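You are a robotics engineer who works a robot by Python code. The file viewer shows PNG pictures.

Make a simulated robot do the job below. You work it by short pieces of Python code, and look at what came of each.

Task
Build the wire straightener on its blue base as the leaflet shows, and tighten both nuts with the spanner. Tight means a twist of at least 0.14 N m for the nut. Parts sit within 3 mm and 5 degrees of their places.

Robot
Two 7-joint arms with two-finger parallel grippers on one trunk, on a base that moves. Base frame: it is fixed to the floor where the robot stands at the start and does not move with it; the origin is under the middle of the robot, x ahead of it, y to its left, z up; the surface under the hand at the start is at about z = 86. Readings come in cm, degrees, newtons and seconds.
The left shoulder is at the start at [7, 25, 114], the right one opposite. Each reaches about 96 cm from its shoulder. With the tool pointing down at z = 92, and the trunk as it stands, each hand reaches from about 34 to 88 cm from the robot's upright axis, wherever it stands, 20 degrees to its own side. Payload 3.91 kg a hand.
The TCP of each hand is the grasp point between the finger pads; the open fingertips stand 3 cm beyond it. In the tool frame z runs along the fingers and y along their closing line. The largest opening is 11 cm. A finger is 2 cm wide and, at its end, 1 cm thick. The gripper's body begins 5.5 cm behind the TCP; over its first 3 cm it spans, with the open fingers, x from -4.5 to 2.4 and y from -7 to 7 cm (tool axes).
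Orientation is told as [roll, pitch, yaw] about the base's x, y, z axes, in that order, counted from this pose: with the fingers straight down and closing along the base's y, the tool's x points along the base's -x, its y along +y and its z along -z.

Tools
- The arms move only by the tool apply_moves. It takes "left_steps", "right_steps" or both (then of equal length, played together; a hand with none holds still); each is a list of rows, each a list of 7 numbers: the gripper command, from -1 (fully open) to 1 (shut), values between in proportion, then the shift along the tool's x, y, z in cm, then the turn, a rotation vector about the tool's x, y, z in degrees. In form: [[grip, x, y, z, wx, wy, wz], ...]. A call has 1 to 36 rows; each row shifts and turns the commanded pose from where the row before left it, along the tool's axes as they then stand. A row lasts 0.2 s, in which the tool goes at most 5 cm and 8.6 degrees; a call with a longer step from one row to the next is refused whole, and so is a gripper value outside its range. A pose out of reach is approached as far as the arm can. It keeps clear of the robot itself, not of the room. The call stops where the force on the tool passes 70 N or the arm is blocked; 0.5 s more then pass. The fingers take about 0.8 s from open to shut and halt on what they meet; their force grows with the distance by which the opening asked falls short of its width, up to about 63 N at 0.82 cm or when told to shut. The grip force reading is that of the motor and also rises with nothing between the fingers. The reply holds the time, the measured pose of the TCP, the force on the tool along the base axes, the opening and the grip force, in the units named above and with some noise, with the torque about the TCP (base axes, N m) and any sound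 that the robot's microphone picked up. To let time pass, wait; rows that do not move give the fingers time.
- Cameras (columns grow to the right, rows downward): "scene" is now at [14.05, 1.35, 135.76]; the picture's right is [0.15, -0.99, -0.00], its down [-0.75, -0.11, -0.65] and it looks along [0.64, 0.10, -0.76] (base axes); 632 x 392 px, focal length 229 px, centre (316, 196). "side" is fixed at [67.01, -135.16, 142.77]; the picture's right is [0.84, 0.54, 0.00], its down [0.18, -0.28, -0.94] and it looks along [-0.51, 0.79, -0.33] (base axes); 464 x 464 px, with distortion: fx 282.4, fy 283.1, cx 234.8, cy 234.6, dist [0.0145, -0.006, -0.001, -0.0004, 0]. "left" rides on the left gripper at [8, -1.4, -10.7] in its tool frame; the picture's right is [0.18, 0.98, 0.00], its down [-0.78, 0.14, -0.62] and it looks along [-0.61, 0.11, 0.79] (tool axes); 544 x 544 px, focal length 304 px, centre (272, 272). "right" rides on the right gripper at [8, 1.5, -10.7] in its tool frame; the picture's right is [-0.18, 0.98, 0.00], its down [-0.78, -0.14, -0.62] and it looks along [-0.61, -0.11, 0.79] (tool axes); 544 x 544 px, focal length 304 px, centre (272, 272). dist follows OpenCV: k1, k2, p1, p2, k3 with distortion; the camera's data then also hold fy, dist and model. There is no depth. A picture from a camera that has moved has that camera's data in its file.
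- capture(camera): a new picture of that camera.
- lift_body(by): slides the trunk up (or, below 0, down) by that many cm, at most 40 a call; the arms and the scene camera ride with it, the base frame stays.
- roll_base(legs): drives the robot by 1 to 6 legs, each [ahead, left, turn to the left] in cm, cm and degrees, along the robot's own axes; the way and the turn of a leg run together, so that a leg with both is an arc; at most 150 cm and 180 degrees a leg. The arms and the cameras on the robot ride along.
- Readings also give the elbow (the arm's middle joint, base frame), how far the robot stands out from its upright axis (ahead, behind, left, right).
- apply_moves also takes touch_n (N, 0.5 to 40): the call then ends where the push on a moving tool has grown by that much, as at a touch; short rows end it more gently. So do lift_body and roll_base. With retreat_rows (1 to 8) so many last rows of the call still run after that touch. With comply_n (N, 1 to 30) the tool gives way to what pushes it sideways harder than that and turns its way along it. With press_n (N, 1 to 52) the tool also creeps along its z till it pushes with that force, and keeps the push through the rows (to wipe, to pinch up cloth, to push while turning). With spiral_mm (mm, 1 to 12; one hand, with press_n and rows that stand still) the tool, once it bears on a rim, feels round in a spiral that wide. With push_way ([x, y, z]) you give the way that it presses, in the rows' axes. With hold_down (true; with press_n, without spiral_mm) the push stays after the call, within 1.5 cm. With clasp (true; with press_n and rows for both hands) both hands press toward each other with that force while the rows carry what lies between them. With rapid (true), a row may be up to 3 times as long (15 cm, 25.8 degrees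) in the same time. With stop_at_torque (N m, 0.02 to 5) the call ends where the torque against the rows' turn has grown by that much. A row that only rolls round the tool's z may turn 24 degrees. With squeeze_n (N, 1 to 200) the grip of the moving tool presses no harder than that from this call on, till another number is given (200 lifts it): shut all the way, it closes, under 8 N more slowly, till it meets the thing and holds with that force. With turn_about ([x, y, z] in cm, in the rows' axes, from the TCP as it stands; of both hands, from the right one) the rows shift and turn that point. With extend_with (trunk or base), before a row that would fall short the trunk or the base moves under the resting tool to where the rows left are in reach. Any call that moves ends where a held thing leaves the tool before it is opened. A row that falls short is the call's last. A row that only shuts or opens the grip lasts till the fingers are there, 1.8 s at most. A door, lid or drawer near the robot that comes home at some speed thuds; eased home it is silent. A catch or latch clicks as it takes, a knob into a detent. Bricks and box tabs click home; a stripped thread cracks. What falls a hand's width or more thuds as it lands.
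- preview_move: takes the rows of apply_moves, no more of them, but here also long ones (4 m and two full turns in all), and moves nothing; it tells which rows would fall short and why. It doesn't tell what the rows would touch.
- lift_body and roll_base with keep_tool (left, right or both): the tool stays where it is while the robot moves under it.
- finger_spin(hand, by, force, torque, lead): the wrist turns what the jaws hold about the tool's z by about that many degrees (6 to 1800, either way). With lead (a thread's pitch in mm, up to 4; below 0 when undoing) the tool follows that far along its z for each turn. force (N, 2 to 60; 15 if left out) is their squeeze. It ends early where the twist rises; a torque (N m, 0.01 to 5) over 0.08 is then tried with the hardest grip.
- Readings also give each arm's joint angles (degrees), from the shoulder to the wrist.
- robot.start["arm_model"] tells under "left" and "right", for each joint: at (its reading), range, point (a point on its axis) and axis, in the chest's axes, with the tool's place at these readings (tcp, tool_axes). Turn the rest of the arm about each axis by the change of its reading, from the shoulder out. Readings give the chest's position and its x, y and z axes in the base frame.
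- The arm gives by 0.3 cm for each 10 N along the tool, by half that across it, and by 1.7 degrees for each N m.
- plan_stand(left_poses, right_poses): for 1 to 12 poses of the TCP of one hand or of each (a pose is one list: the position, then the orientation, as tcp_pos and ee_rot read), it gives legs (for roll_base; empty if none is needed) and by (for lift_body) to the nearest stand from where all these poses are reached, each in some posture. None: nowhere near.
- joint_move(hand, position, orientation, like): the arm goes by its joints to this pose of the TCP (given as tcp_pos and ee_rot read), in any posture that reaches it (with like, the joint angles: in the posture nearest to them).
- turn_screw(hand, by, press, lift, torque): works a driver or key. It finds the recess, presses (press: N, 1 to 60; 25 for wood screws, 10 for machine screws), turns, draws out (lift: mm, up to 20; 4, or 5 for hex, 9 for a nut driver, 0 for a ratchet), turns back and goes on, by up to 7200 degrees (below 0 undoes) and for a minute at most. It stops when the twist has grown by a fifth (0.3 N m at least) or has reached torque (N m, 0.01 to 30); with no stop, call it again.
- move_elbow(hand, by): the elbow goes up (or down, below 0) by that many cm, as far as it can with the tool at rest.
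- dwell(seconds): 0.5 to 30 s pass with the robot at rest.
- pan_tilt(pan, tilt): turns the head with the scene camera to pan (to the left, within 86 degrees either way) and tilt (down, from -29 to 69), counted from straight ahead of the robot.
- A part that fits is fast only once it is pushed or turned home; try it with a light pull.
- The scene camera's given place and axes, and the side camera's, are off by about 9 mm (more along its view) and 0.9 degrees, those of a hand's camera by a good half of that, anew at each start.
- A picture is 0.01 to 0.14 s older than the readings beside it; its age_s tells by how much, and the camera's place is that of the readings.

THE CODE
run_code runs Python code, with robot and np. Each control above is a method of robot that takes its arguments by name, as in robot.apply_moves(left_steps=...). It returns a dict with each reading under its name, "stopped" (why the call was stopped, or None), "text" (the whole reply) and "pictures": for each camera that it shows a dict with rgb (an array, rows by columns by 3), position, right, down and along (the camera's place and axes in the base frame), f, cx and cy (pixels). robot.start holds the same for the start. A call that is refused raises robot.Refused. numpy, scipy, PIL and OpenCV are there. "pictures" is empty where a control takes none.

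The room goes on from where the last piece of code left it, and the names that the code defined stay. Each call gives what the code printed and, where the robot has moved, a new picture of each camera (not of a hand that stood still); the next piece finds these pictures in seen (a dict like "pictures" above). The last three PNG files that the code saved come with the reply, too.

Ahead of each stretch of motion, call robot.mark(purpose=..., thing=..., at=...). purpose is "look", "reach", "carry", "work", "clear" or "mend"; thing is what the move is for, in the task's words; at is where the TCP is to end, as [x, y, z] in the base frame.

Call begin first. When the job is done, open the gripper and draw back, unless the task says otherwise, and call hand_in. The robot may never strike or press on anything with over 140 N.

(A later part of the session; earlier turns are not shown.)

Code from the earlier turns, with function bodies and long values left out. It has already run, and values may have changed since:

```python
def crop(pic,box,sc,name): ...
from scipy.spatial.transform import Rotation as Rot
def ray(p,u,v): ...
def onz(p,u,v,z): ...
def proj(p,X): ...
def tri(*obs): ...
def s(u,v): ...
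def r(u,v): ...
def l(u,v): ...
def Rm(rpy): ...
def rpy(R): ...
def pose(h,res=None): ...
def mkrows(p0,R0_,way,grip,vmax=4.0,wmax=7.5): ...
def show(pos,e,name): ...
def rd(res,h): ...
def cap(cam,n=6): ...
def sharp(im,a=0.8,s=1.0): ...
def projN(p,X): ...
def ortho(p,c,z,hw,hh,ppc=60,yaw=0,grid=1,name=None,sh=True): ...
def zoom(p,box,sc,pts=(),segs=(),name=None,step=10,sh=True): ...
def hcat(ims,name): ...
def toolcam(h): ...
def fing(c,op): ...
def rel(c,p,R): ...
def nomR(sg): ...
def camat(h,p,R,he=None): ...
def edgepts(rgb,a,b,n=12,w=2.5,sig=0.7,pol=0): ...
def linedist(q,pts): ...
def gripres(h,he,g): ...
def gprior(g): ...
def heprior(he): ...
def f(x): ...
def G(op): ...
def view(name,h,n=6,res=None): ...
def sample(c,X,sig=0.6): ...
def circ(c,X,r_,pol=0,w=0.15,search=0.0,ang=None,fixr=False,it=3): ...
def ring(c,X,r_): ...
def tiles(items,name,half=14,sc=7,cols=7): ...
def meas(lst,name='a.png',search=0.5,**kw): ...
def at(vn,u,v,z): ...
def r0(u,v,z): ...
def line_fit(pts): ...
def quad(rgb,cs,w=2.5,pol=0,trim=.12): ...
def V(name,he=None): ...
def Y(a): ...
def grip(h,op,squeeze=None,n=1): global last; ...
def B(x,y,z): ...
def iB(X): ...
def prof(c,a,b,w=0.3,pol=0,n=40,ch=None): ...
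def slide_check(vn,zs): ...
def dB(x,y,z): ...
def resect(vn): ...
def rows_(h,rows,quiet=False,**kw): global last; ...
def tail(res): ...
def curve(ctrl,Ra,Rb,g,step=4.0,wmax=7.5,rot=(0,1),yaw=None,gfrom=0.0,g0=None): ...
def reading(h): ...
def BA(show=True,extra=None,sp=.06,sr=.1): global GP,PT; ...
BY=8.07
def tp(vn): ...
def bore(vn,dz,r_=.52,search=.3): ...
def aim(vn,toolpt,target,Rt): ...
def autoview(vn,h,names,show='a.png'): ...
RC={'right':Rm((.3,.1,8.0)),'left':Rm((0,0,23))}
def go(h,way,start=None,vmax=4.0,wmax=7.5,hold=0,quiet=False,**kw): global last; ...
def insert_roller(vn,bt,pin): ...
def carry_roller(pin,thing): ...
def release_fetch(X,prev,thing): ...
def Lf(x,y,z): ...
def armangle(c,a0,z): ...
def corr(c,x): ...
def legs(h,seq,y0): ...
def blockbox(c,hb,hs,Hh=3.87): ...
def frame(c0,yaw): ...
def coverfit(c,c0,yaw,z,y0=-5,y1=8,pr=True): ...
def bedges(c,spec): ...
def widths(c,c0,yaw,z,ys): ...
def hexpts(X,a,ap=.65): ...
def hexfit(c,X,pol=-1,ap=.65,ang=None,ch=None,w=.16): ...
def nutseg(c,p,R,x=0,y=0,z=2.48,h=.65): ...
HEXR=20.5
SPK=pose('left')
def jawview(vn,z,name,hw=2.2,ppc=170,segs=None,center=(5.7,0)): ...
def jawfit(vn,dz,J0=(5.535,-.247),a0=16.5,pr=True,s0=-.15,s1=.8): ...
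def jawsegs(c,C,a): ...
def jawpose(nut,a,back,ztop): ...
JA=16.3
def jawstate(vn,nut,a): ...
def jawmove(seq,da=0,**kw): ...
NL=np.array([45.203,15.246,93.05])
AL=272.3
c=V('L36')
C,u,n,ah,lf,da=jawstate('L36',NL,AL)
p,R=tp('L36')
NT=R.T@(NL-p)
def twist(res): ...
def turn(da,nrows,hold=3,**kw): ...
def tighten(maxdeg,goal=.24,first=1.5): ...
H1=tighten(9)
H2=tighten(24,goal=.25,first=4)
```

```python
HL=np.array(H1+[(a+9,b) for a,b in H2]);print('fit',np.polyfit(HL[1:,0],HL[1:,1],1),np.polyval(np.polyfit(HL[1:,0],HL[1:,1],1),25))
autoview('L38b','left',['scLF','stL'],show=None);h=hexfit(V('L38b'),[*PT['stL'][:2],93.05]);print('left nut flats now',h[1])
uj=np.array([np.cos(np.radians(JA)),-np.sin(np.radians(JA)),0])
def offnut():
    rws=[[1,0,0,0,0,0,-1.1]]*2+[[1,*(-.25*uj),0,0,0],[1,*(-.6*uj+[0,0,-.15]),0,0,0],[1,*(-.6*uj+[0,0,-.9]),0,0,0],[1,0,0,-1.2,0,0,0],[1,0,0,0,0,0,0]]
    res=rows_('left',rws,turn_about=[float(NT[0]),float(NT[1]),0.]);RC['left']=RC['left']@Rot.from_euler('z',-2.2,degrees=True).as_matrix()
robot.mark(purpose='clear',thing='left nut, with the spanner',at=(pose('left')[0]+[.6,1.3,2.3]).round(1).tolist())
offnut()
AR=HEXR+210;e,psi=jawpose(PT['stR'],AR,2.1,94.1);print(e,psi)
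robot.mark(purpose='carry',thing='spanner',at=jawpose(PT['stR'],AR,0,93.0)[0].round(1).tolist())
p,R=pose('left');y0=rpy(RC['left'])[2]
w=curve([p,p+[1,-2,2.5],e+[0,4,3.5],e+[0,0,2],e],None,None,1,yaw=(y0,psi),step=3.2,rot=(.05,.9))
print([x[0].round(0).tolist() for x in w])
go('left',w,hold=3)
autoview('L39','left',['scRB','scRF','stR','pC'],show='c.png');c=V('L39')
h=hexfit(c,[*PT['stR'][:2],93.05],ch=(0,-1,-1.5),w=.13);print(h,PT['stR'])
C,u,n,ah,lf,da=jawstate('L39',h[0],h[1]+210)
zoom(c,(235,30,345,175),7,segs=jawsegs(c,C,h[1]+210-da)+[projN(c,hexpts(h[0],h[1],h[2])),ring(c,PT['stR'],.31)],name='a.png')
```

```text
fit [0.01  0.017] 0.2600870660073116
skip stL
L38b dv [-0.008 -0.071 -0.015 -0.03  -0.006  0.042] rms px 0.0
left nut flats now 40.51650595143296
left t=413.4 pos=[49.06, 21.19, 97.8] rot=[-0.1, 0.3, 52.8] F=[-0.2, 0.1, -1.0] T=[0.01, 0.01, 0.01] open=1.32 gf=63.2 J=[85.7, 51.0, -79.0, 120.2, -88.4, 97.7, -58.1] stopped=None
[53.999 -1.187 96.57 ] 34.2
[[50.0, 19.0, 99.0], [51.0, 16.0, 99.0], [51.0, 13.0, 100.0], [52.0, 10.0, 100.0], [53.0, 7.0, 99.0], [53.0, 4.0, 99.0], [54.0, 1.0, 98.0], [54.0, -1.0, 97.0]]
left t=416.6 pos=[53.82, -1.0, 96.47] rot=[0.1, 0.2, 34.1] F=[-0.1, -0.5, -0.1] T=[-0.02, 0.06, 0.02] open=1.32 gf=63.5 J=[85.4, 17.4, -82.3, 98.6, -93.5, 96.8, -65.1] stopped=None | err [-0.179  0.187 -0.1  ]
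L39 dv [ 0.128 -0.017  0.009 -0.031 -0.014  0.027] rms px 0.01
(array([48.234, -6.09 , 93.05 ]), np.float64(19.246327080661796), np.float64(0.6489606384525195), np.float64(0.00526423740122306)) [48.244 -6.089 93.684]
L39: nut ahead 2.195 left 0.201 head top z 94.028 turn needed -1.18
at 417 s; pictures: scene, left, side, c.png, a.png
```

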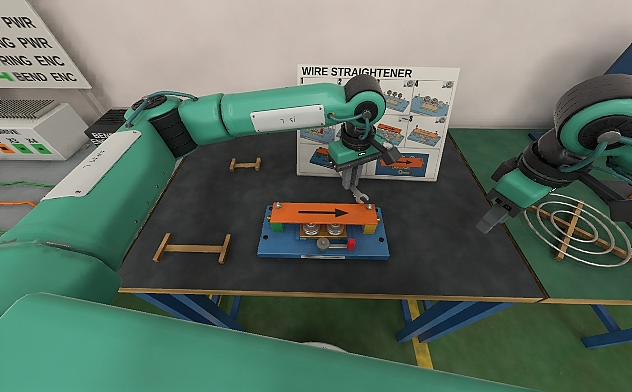

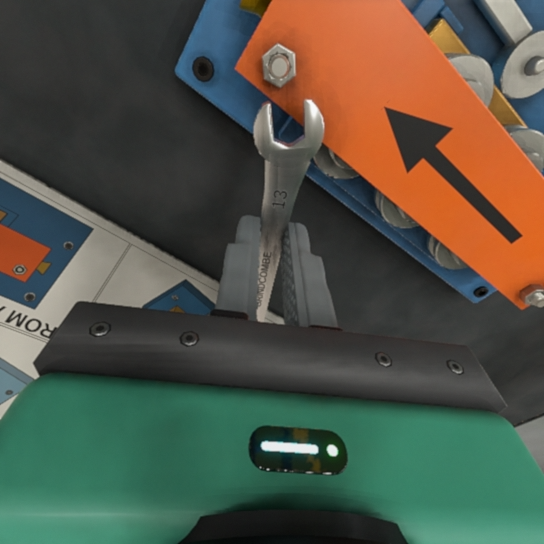

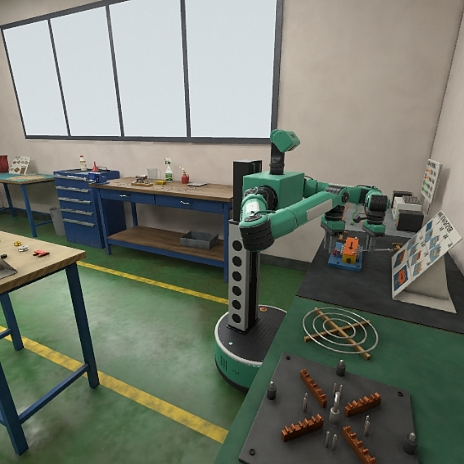

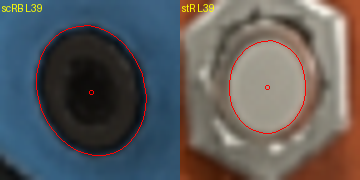

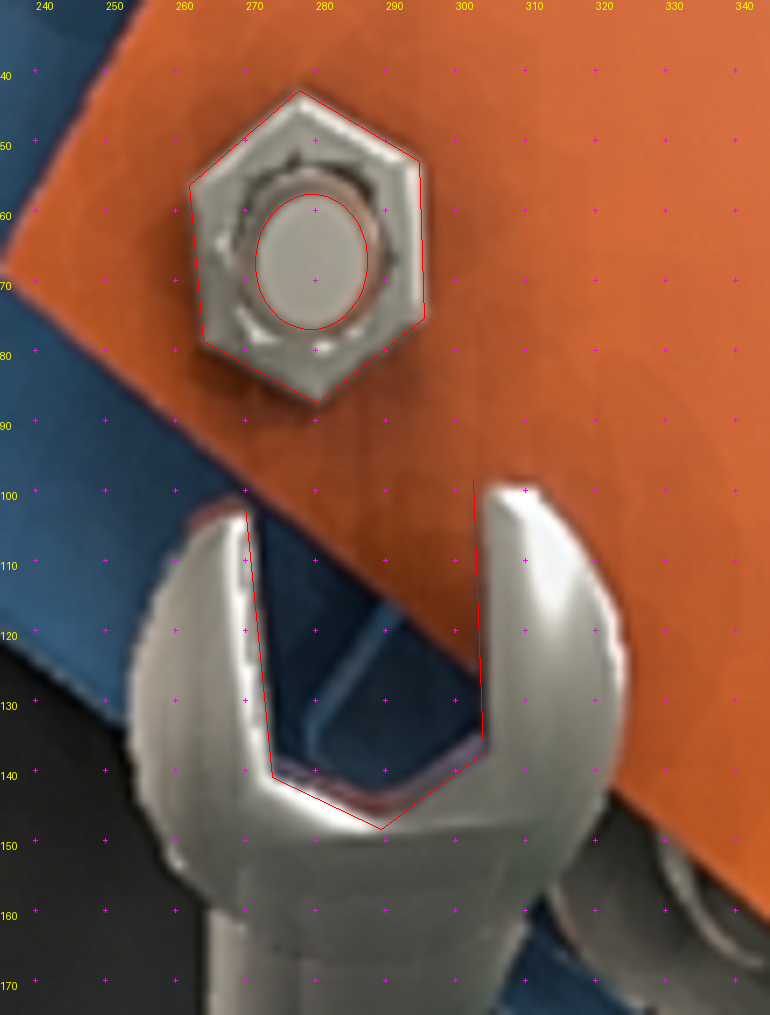

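```python
NR=np.array([48.237,-6.09,93.05]);AR=229.3
C,u,n,ah,lf,da=jawstate('L39',NR,AR)
d0=(ah-1.7)*u+(lf+.025)*n;dz=92.93-C[2]
res=jawmove([(d0+[0,0,dz+.45],.35),(d0+[0,0,dz],.15)],da=da,touch_n=2.5,hold=2)
autoview('L40','left',['scRB','stR'],show=None);c=V('L40')
C,u,n,ah,lf,da=jawstate('L40',NR,AR)
zoom(c,(235,30,345,175),7,segs=jawsegs(c,C,AR-da)+[projN(c,hexpts(NR,AR-210)),ring(c,PT['stR'],.31)],name='a.png')
```

```text
L39: nut ahead 2.194 left 0.201 head top z 94.028 turn needed -1.13
left t=418.3 pos=[53.85, -1.72, 95.34] rot=[-0.2, 0.4, 32.9] F=[0.4, 0.5, -0.1] T=[-0.01, 0.06, -0.03] open=1.32 gf=62.8 J=[84.4, 16.7, -83.0, 98.2, -94.4, 95.7, -66.1] stopped=None | err [ 0.117 -0.11  -0.032]
L40 dv [-0.069  0.009 -0.038 -0.018  0.161 -0.113] rms px 0.04
L40: nut ahead 1.573 left -0.003 head top z 92.885 turn needed 0.21
at 418 s; pictures: scene, left, side, a.png
```

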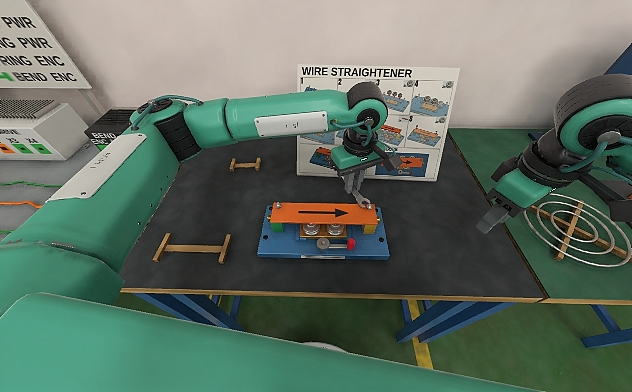

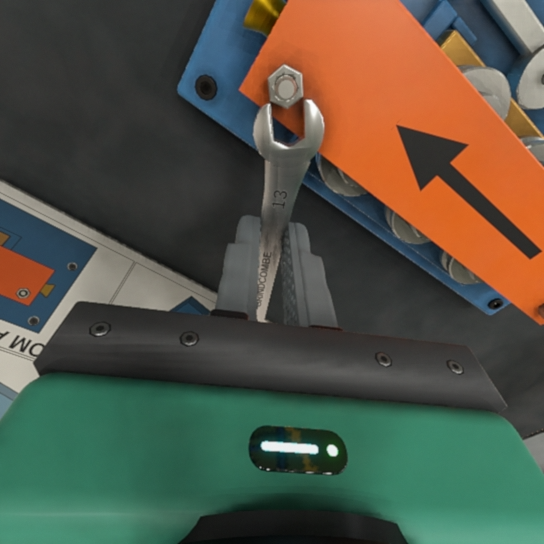

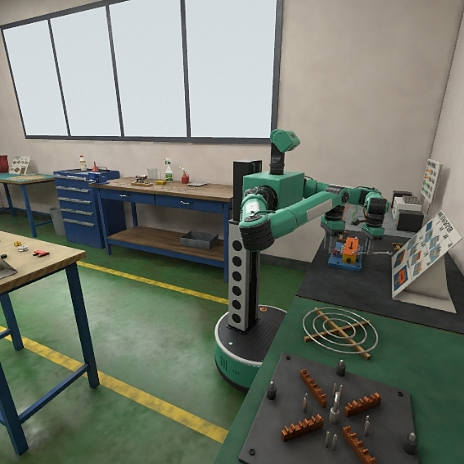

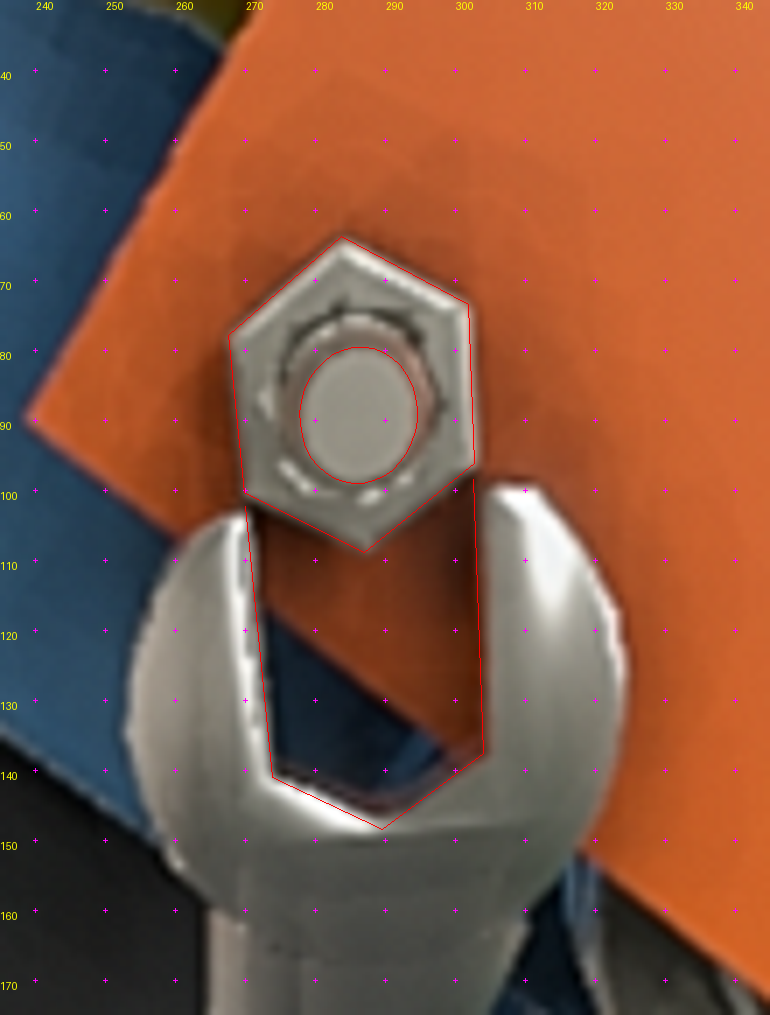

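```python
robot.mark(purpose='work',thing='right nut, with the spanner',at=(pose('left')[0]+1.4*u).round(1).tolist())
off=(lf+.03)*n+[0,0,.08]
res=jawmove([(.12*u+off,.15),(.5*u+off,.1),((ah-.12)*u+off,.17)],da=0,touch_n=6,hold=2)
autoview('L41','left',['scRB','stR'],show=None);c=V('L41')
C,u,n,ah,lf,da=jawstate('L41',NR,AR);p,R=tp('L41');NT=R.T@(NR-p);print(NT)
zoom(c,(235,70,345,185),8,segs=jawsegs(c,C,AR-da)+[projN(c,hexpts(NR,AR-210)),ring(c,PT['stR'],.31)],name='a.png')
```

```text
left t=421.1 pos=[52.96, -2.78, 95.43] rot=[0.0, 0.5, 32.7] F=[-0.7, 0.1, -1.2] T=[-0.01, 0.03, -0.03] open=1.32 gf=62.8 J=[84.5, 15.3, -83.0, 98.7, -94.2, 95.9, -64.4] stopped=None | err [0.037 0.059 0.01 ]
L41 dv [-0.072 -0.03   0.027 -0.084 -0.001 -0.037] rms px 0.02
L41: nut ahead 0.161 left -0.029 head top z 93.039 turn needed 0.34
[ 5.662 -0.248  2.461]
at 421 s; pictures: scene, left, side, a.png
```

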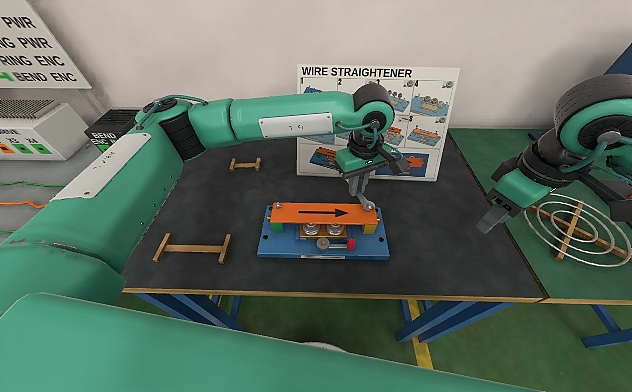

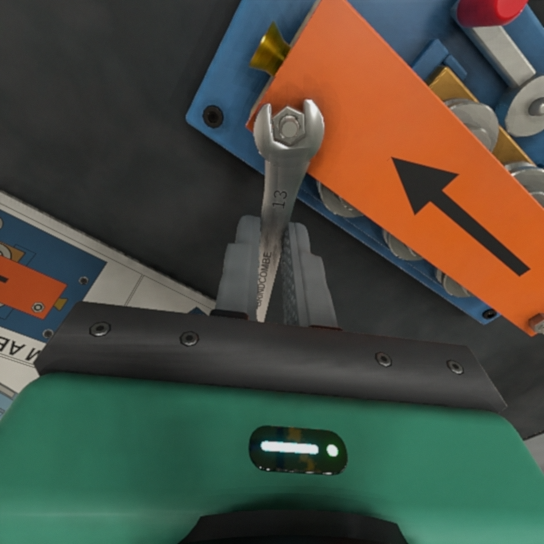

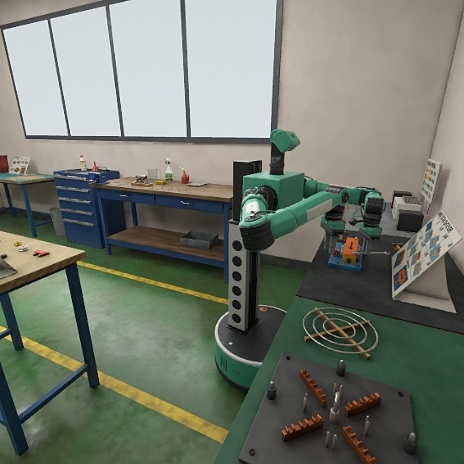

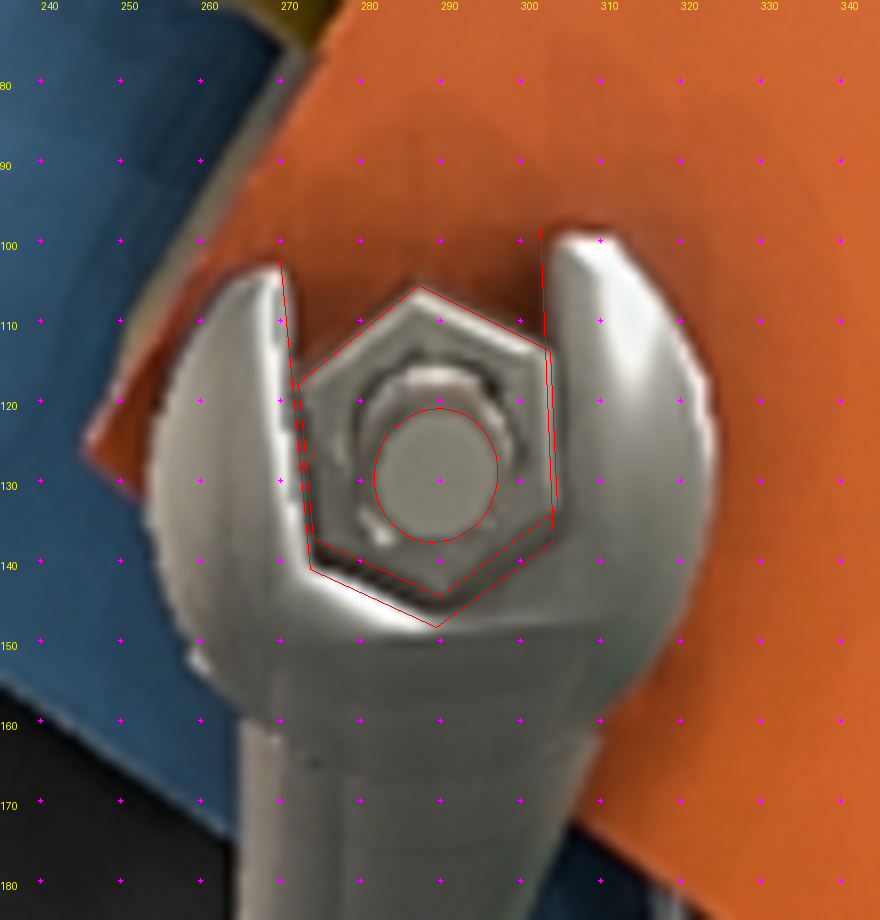

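```python
res=turn(14,10);tn,F=twist(res);print(14,res['left_ee_rot'],round(tn,3),F,res['left_ft_torque'])
H3=tighten(20,goal=.245,first=4) if tn<.24 else []
view('L42','left');zoom(V('L42'),(235,70,345,185),8,name='a.png')
```

```text
14 [0.1, 0.1, 19.0] 0.106 [1.86 1.79 0.19] [0.02, 0.0, 0.05]
  4.0 yaw   15.1 twist  0.181 F [ 0.97  1.44 -0.41] T [0.11, 0.06, 0.12] []
  8.0 yaw   10.9 twist  0.192 F [ 0.73  2.38 -0.2 ] T [-0.01, -0.03, 0.07] []
 12.0 yaw    7.4 twist  0.304 F [ 0.39  1.94 -0.17] T [0.06, 0.02, 0.2] []
at 430 s; pictures: scene, left, side, a.png
```

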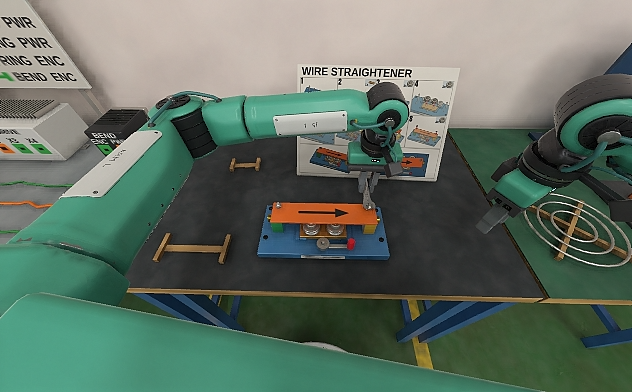

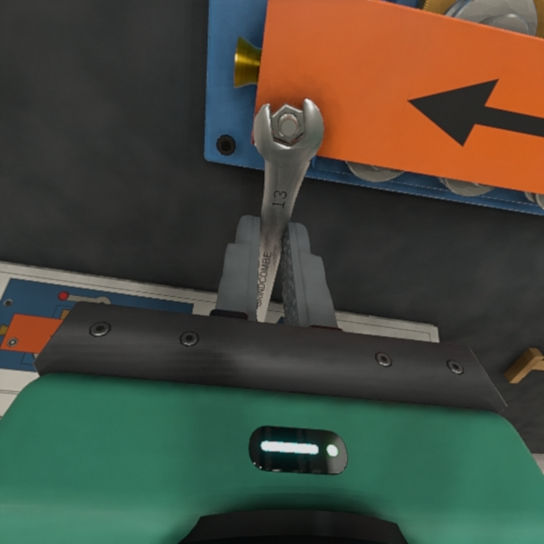

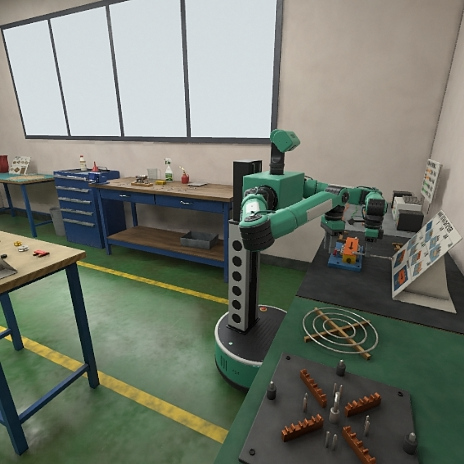

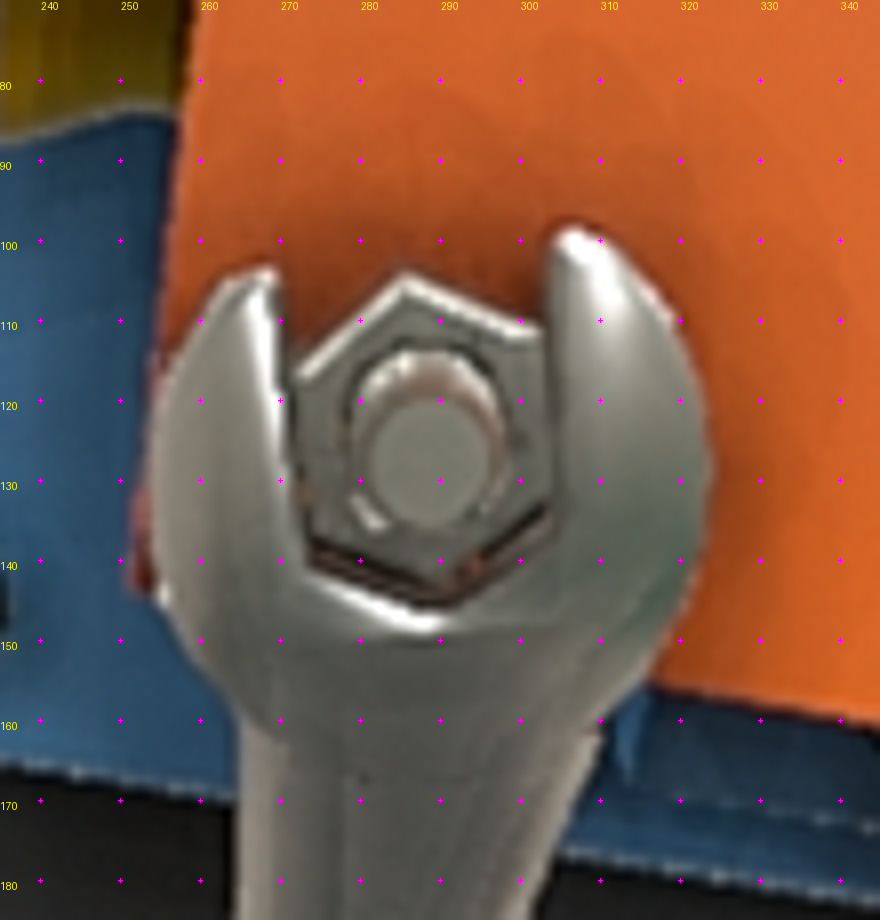

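```python
autoview('L42b','left',['scRB'],show=None);h=hexfit(V('L42b'),onz(V('L42b'),288.3,124,93.05));print('right nut flats under load',h[1])
robot.mark(purpose='clear',thing='right nut, with the spanner',at=(pose('left')[0]+[1.3,.6,2.3]).round(1).tolist())
offnut()
autoview('L43','left',['scRB','stR'],show=None);h=hexfit(V('L43'),[*PT['stR'][:2],93.05],ch=(0,-1,-1.5),w=.13);print('right nut flats after',h)
p,R=pose('left');y0=rpy(RC['left'])[2];e=SPK[0]+[0,0,1.6]
robot.mark(purpose='carry',thing='spanner',at=SPK[0].round(1).tolist())
w=curve([p,p+[-2,3,3],(52,22,101),e+[-3,0,7],e+[0,0,3],e],None,None,1,yaw=(y0,100.2),step=3.5,rot=(.03,.8))
print([(x[0].round(0).tolist(),round(rpy(x[1])[2]),(x[0]+x[1]@[-10.6,0,2.7]).round(0).tolist()) for x in w])
```

```text
L42b dv [-0.029 -0.006 -0.008 -0.001  0.013 -0.006] rms px 0.0
right nut flats under load 56.73215687081958
left t=431.2 pos=[55.19, -4.39, 97.69] rot=[0.1, 0.1, 8.9] F=[0.6, 0.1, -0.6] T=[0.03, 0.04, -0.01] open=1.32 gf=62.9 J=[87.2, 12.4, -82.7, 92.8, -92.6, 96.9, -90.9] stopped=None
skip stR
L43 dv [-0.036  0.029 -0.009  0.021  0.021 -0.018] rms px 0.01
right nut flats after (array([48.235, -6.098, 93.05 ]), np.float64(56.318051898693795), np.float64(0.6483423307514111), np.float64(0.005090494045983163))
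[([54.0, -2.0, 99.0], 14, [65.0, 1.0, 96.0]), ([54.0, 1.0, 99.0], 21, [64.0, 5.0, 97.0]), ([54.0, 3.0, 100.0], 29, [63.0, 8.0, 97.0]), ([54.0, 6.0, 100.0], 36, [63.0, 12.0, 97.0]), ([54.0, 9.0, 100.0], 44, [62.0, 16.0, 97.0]), ([55.0, 11.0, 100.0], 51, [61.0, 19.0, 97.0]), ([55.0, 14.0, 100.0], 59, [61.0, 23.0, 97.0]), ([56.0, 16.0, 100.0], 66, [60.0, 26.0, 97.0]), ([57.0, 19.0, 99.0], 73, [60.0, 29.0, 97.0]), ([58.0, 21.0, 99.0], 81, [59.0, 32.0, 96.0]), ([59.0, 24.0, 98.0], 88, [59.0, 34.0, 96.0]), ([60.0, 26.0, 98.0], 96, [59.0, 36.0, 95.0]), ([62.0, 28.0, 97.0], 100, [60.0, 38.0, 94.0]), ([64.0, 30.0, 95.0], 100, [62.0, 40.0, 92.0]), ([65.0, 30.0, 92.0], 100, [63.0, 41.0, 89.0])]
at 431 s; pictures: scene, left, side
```

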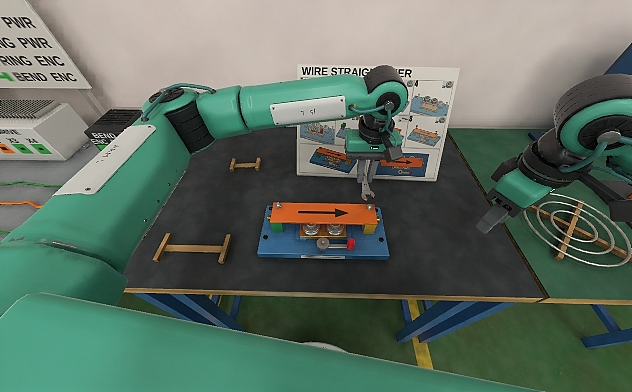

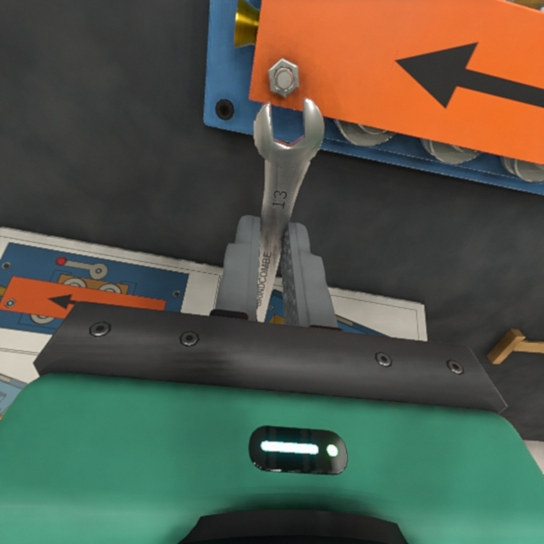

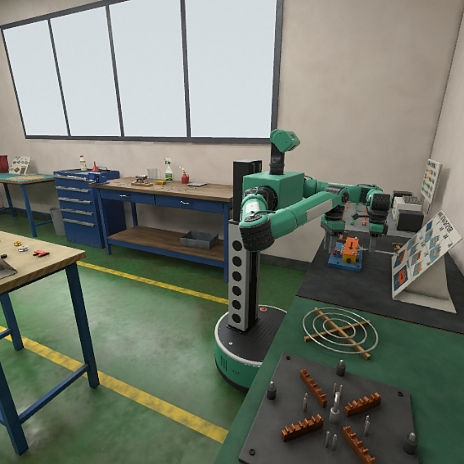

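```python
go('left',w,wmax=8,hold=2)
p,R=pose('left');t=SPK[0]+[-.05,0,0]
res=go('left',[(t+[0,0,.5],None,None,.6),(t+[0,0,-.5],None,None,.17)],touch_n=3)
view('L44','left');ortho(V('L44'),(64,31.5),87.6,10.5,2.7,62,yaw=8,name='a.png')
```

```text
left t=435.6 pos=[64.89, 30.51, 91.63] rot=[0.3, 0.1, 100.2] F=[0.5, 0.2, 0.1] T=[0.03, 0.02, -0.01] open=1.32 gf=63.6 J=[81.5, 47.4, -82.1, 88.5, -95.7, 91.4, -39.2] stopped=None | err [ 0.05  0.01 -0.04]
left t=437.6 pos=[64.76, 30.45, 90.0] rot=[0.3, 0.0, 100.2] F=[-1.5, 0.1, 0.7] T=[0.02, -0.03, 0.01] open=1.32 gf=63.0 J=[80.2, 47.5, -82.4, 88.7, -96.5, 90.1, -39.1] stopped=stopped in row 7 (left hand): the force on the tool changed by as much as was asked; the commanded pose now lies on the row's line, as far along as the tool got | err [-0.03 -0.05  0.43]
at 438 s; pictures: scene, left, side, a.png
```

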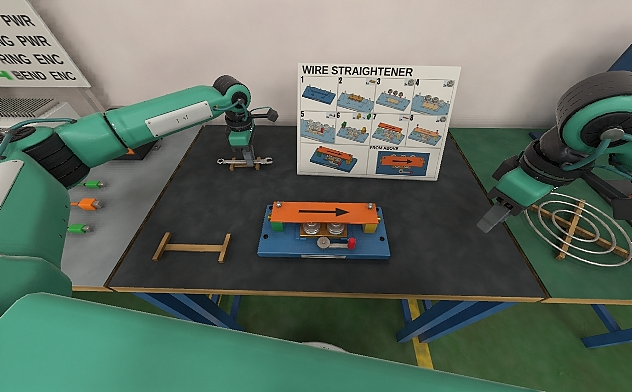

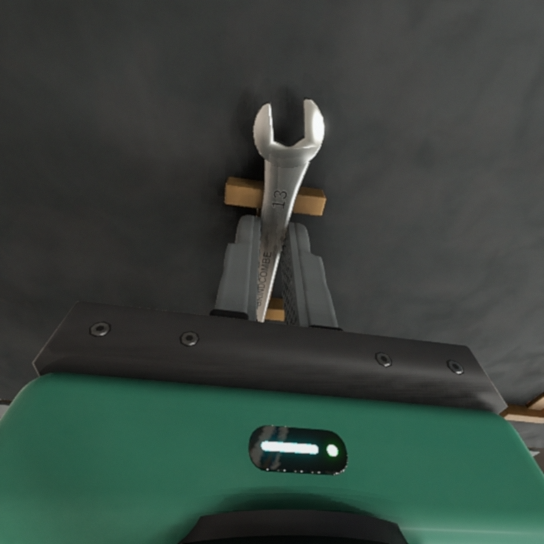

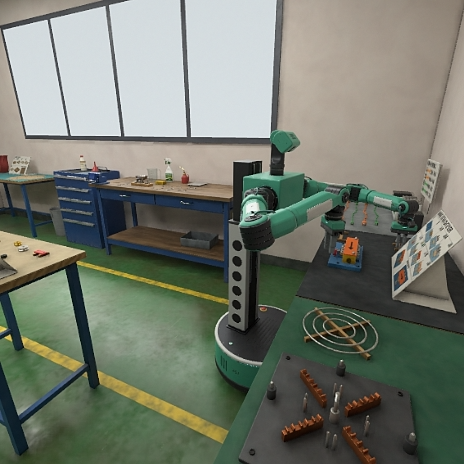

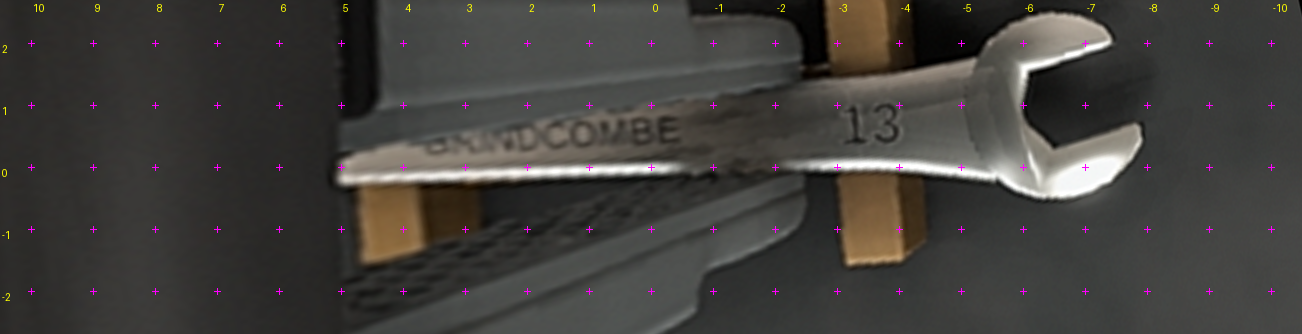

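```python
p,R=pose('left');e=np.array([54,22,109.])
robot.mark(purpose='clear',thing='spanner',at=e.tolist())
w=[(p,None,G(3.4)),(p,None,G(3.4)),(p,None,G(3.4)),(p+[0,0,1.3],None,None,1.5),(p+[0,0,4],None,None,3)]+curve([p+[0,0,4],p+[-1,0,12],e],RC['left'],RC['left'],-1)
go('left',w,hold=3)
autoview('L45','left',['scLB','scLF','stL'],show=None);c=V('L45')
h=hexfit(c,[*PT['stL'][:2],93.05],ch=(0,-1,-1.5),w=.13);print('left nut flats after',h)
SCF=cap('scene',8)
zoom(SCF,(250,185,400,265),9,name='a.png',step=0)
view('R18','right');zoom(V('R18'),(360,190,544,380),6,name='b.png',step=0)
# lever and cover in the last close view
autoview('L41','left',[],show=None) if False else None
hcat([ortho(V('L39'),B(-2.1,-5,0),92.4,8.5,4.5,70,yaw=BY)],'c.png')
```

```text
left t=440.7 pos=[53.81, 22.47, 109.15] rot=[0.2, 0.0, 100.2] F=[-0.1, -0.4, 0.7] T=[0.04, 0.01, 0.02] open=10.99 gf=0.1 J=[98.8, 47.6, -79.7, 107.9, -78.8, 104.0, -17.6] stopped=None | err [-0.19  0.47  0.15]
skip stL
L45 dv [-0.005 -0.07  -0.079 -0.066 -0.097 -0.018] rms px 0.08
left nut flats after (array([45.181, 15.253, 93.05 ]), np.float64(42.920030334878014), np.float64(0.6384004785243803), np.float64(0.013020890032856669))
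at 441 s; pictures: scene, left, side, a.png, b.png, c.png
```

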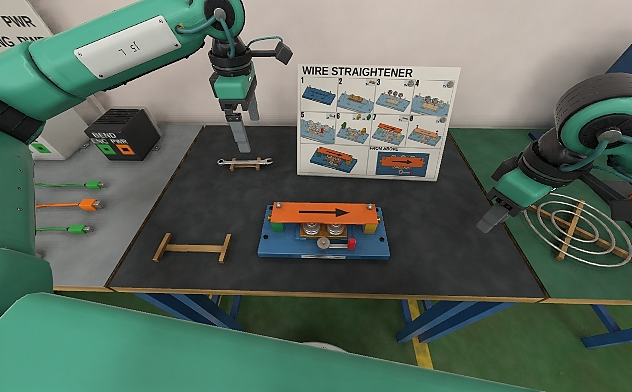

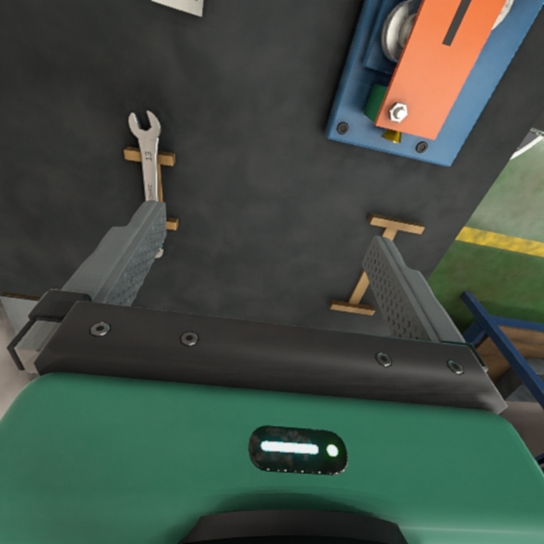

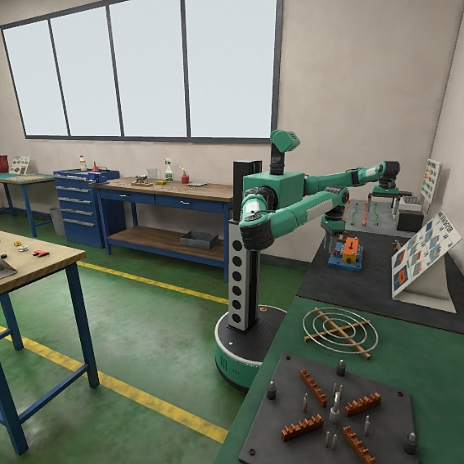

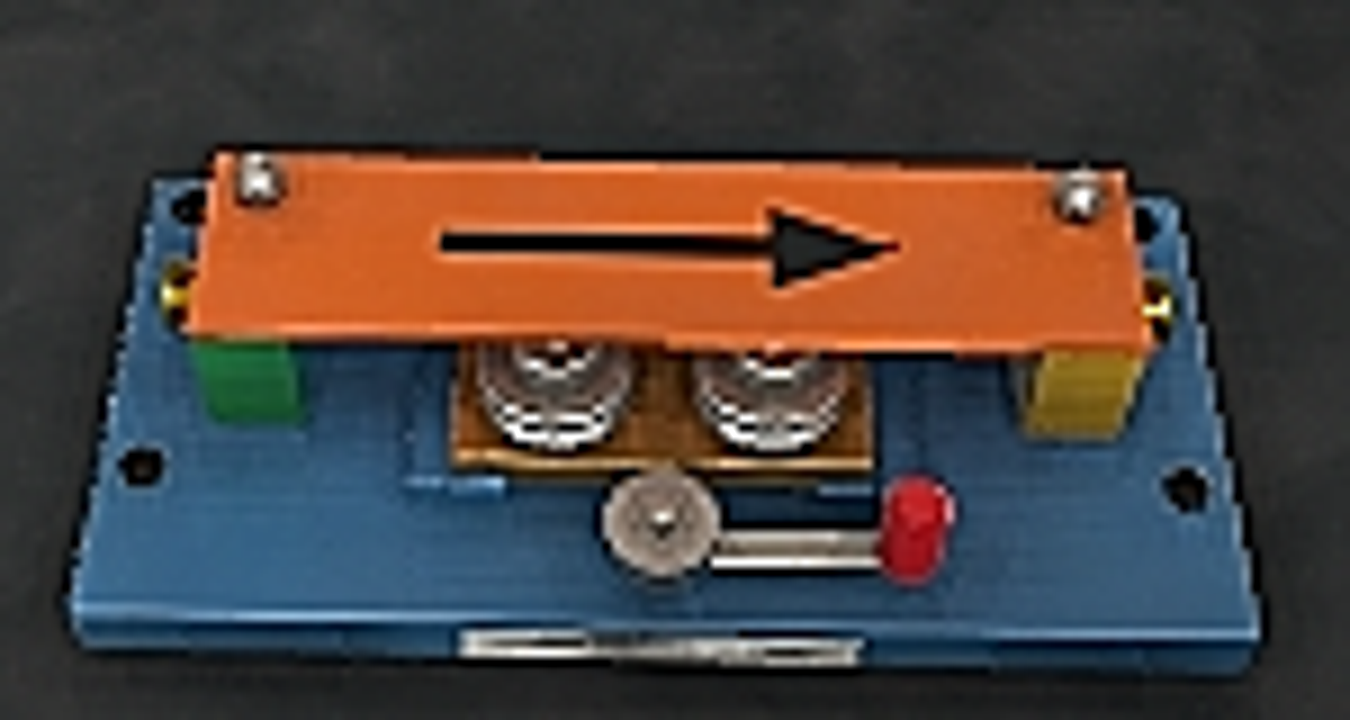

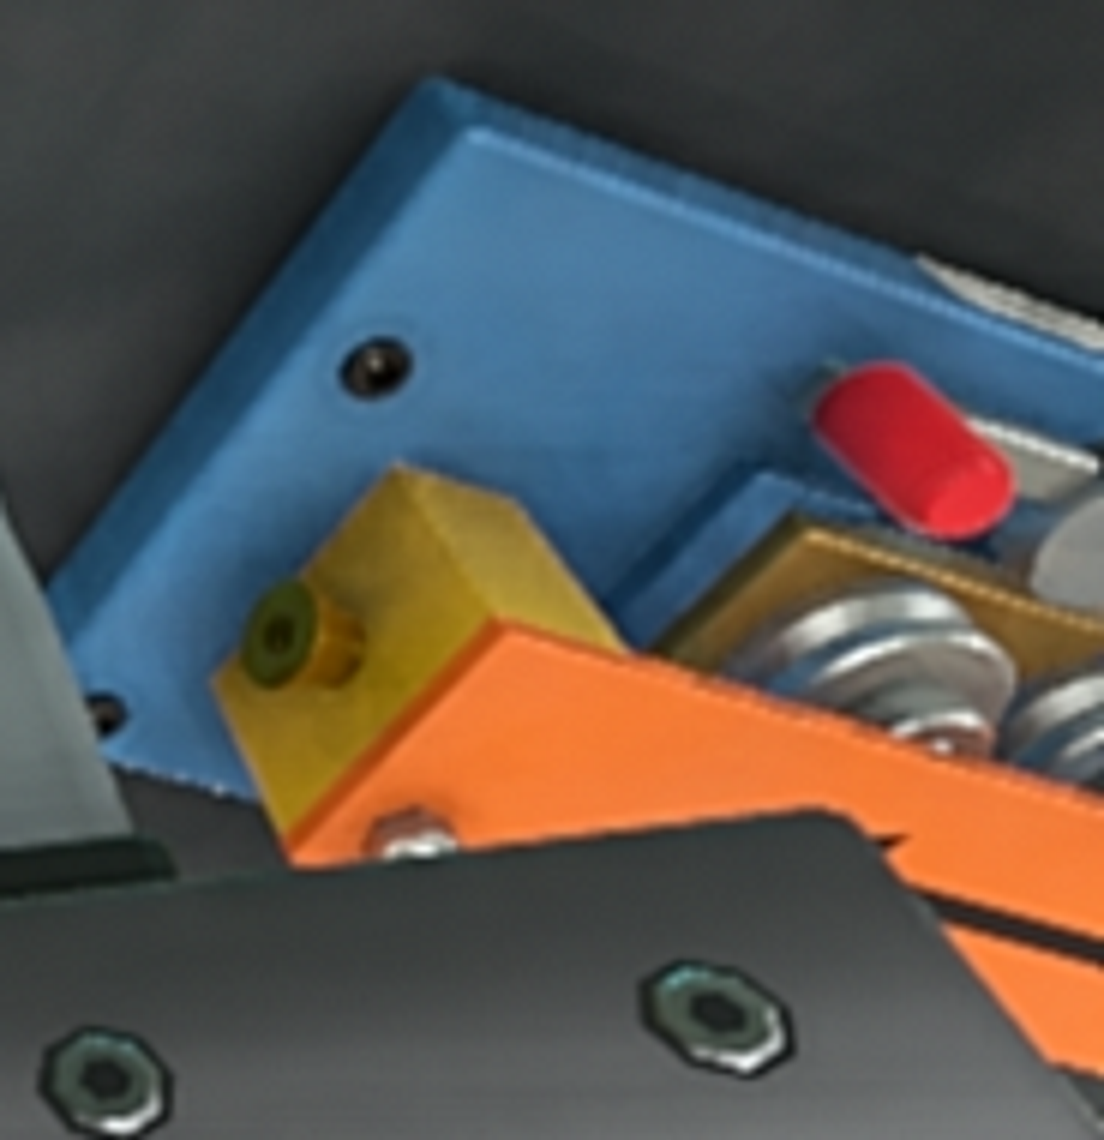

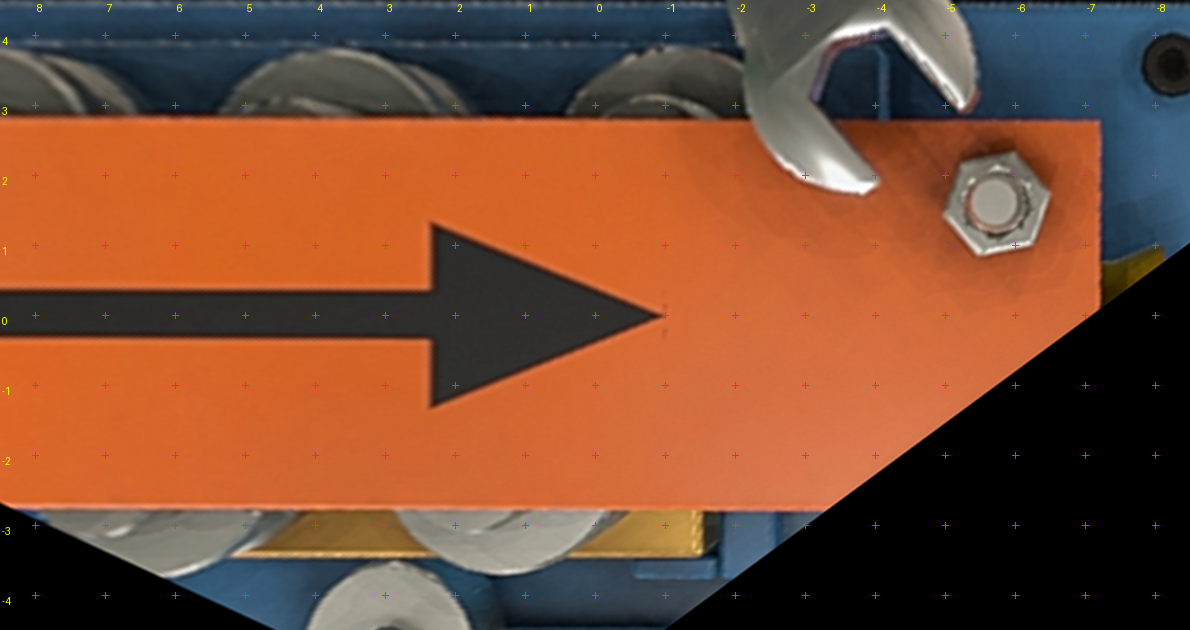

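Request:
hand_in()

```text
Handed in.
```

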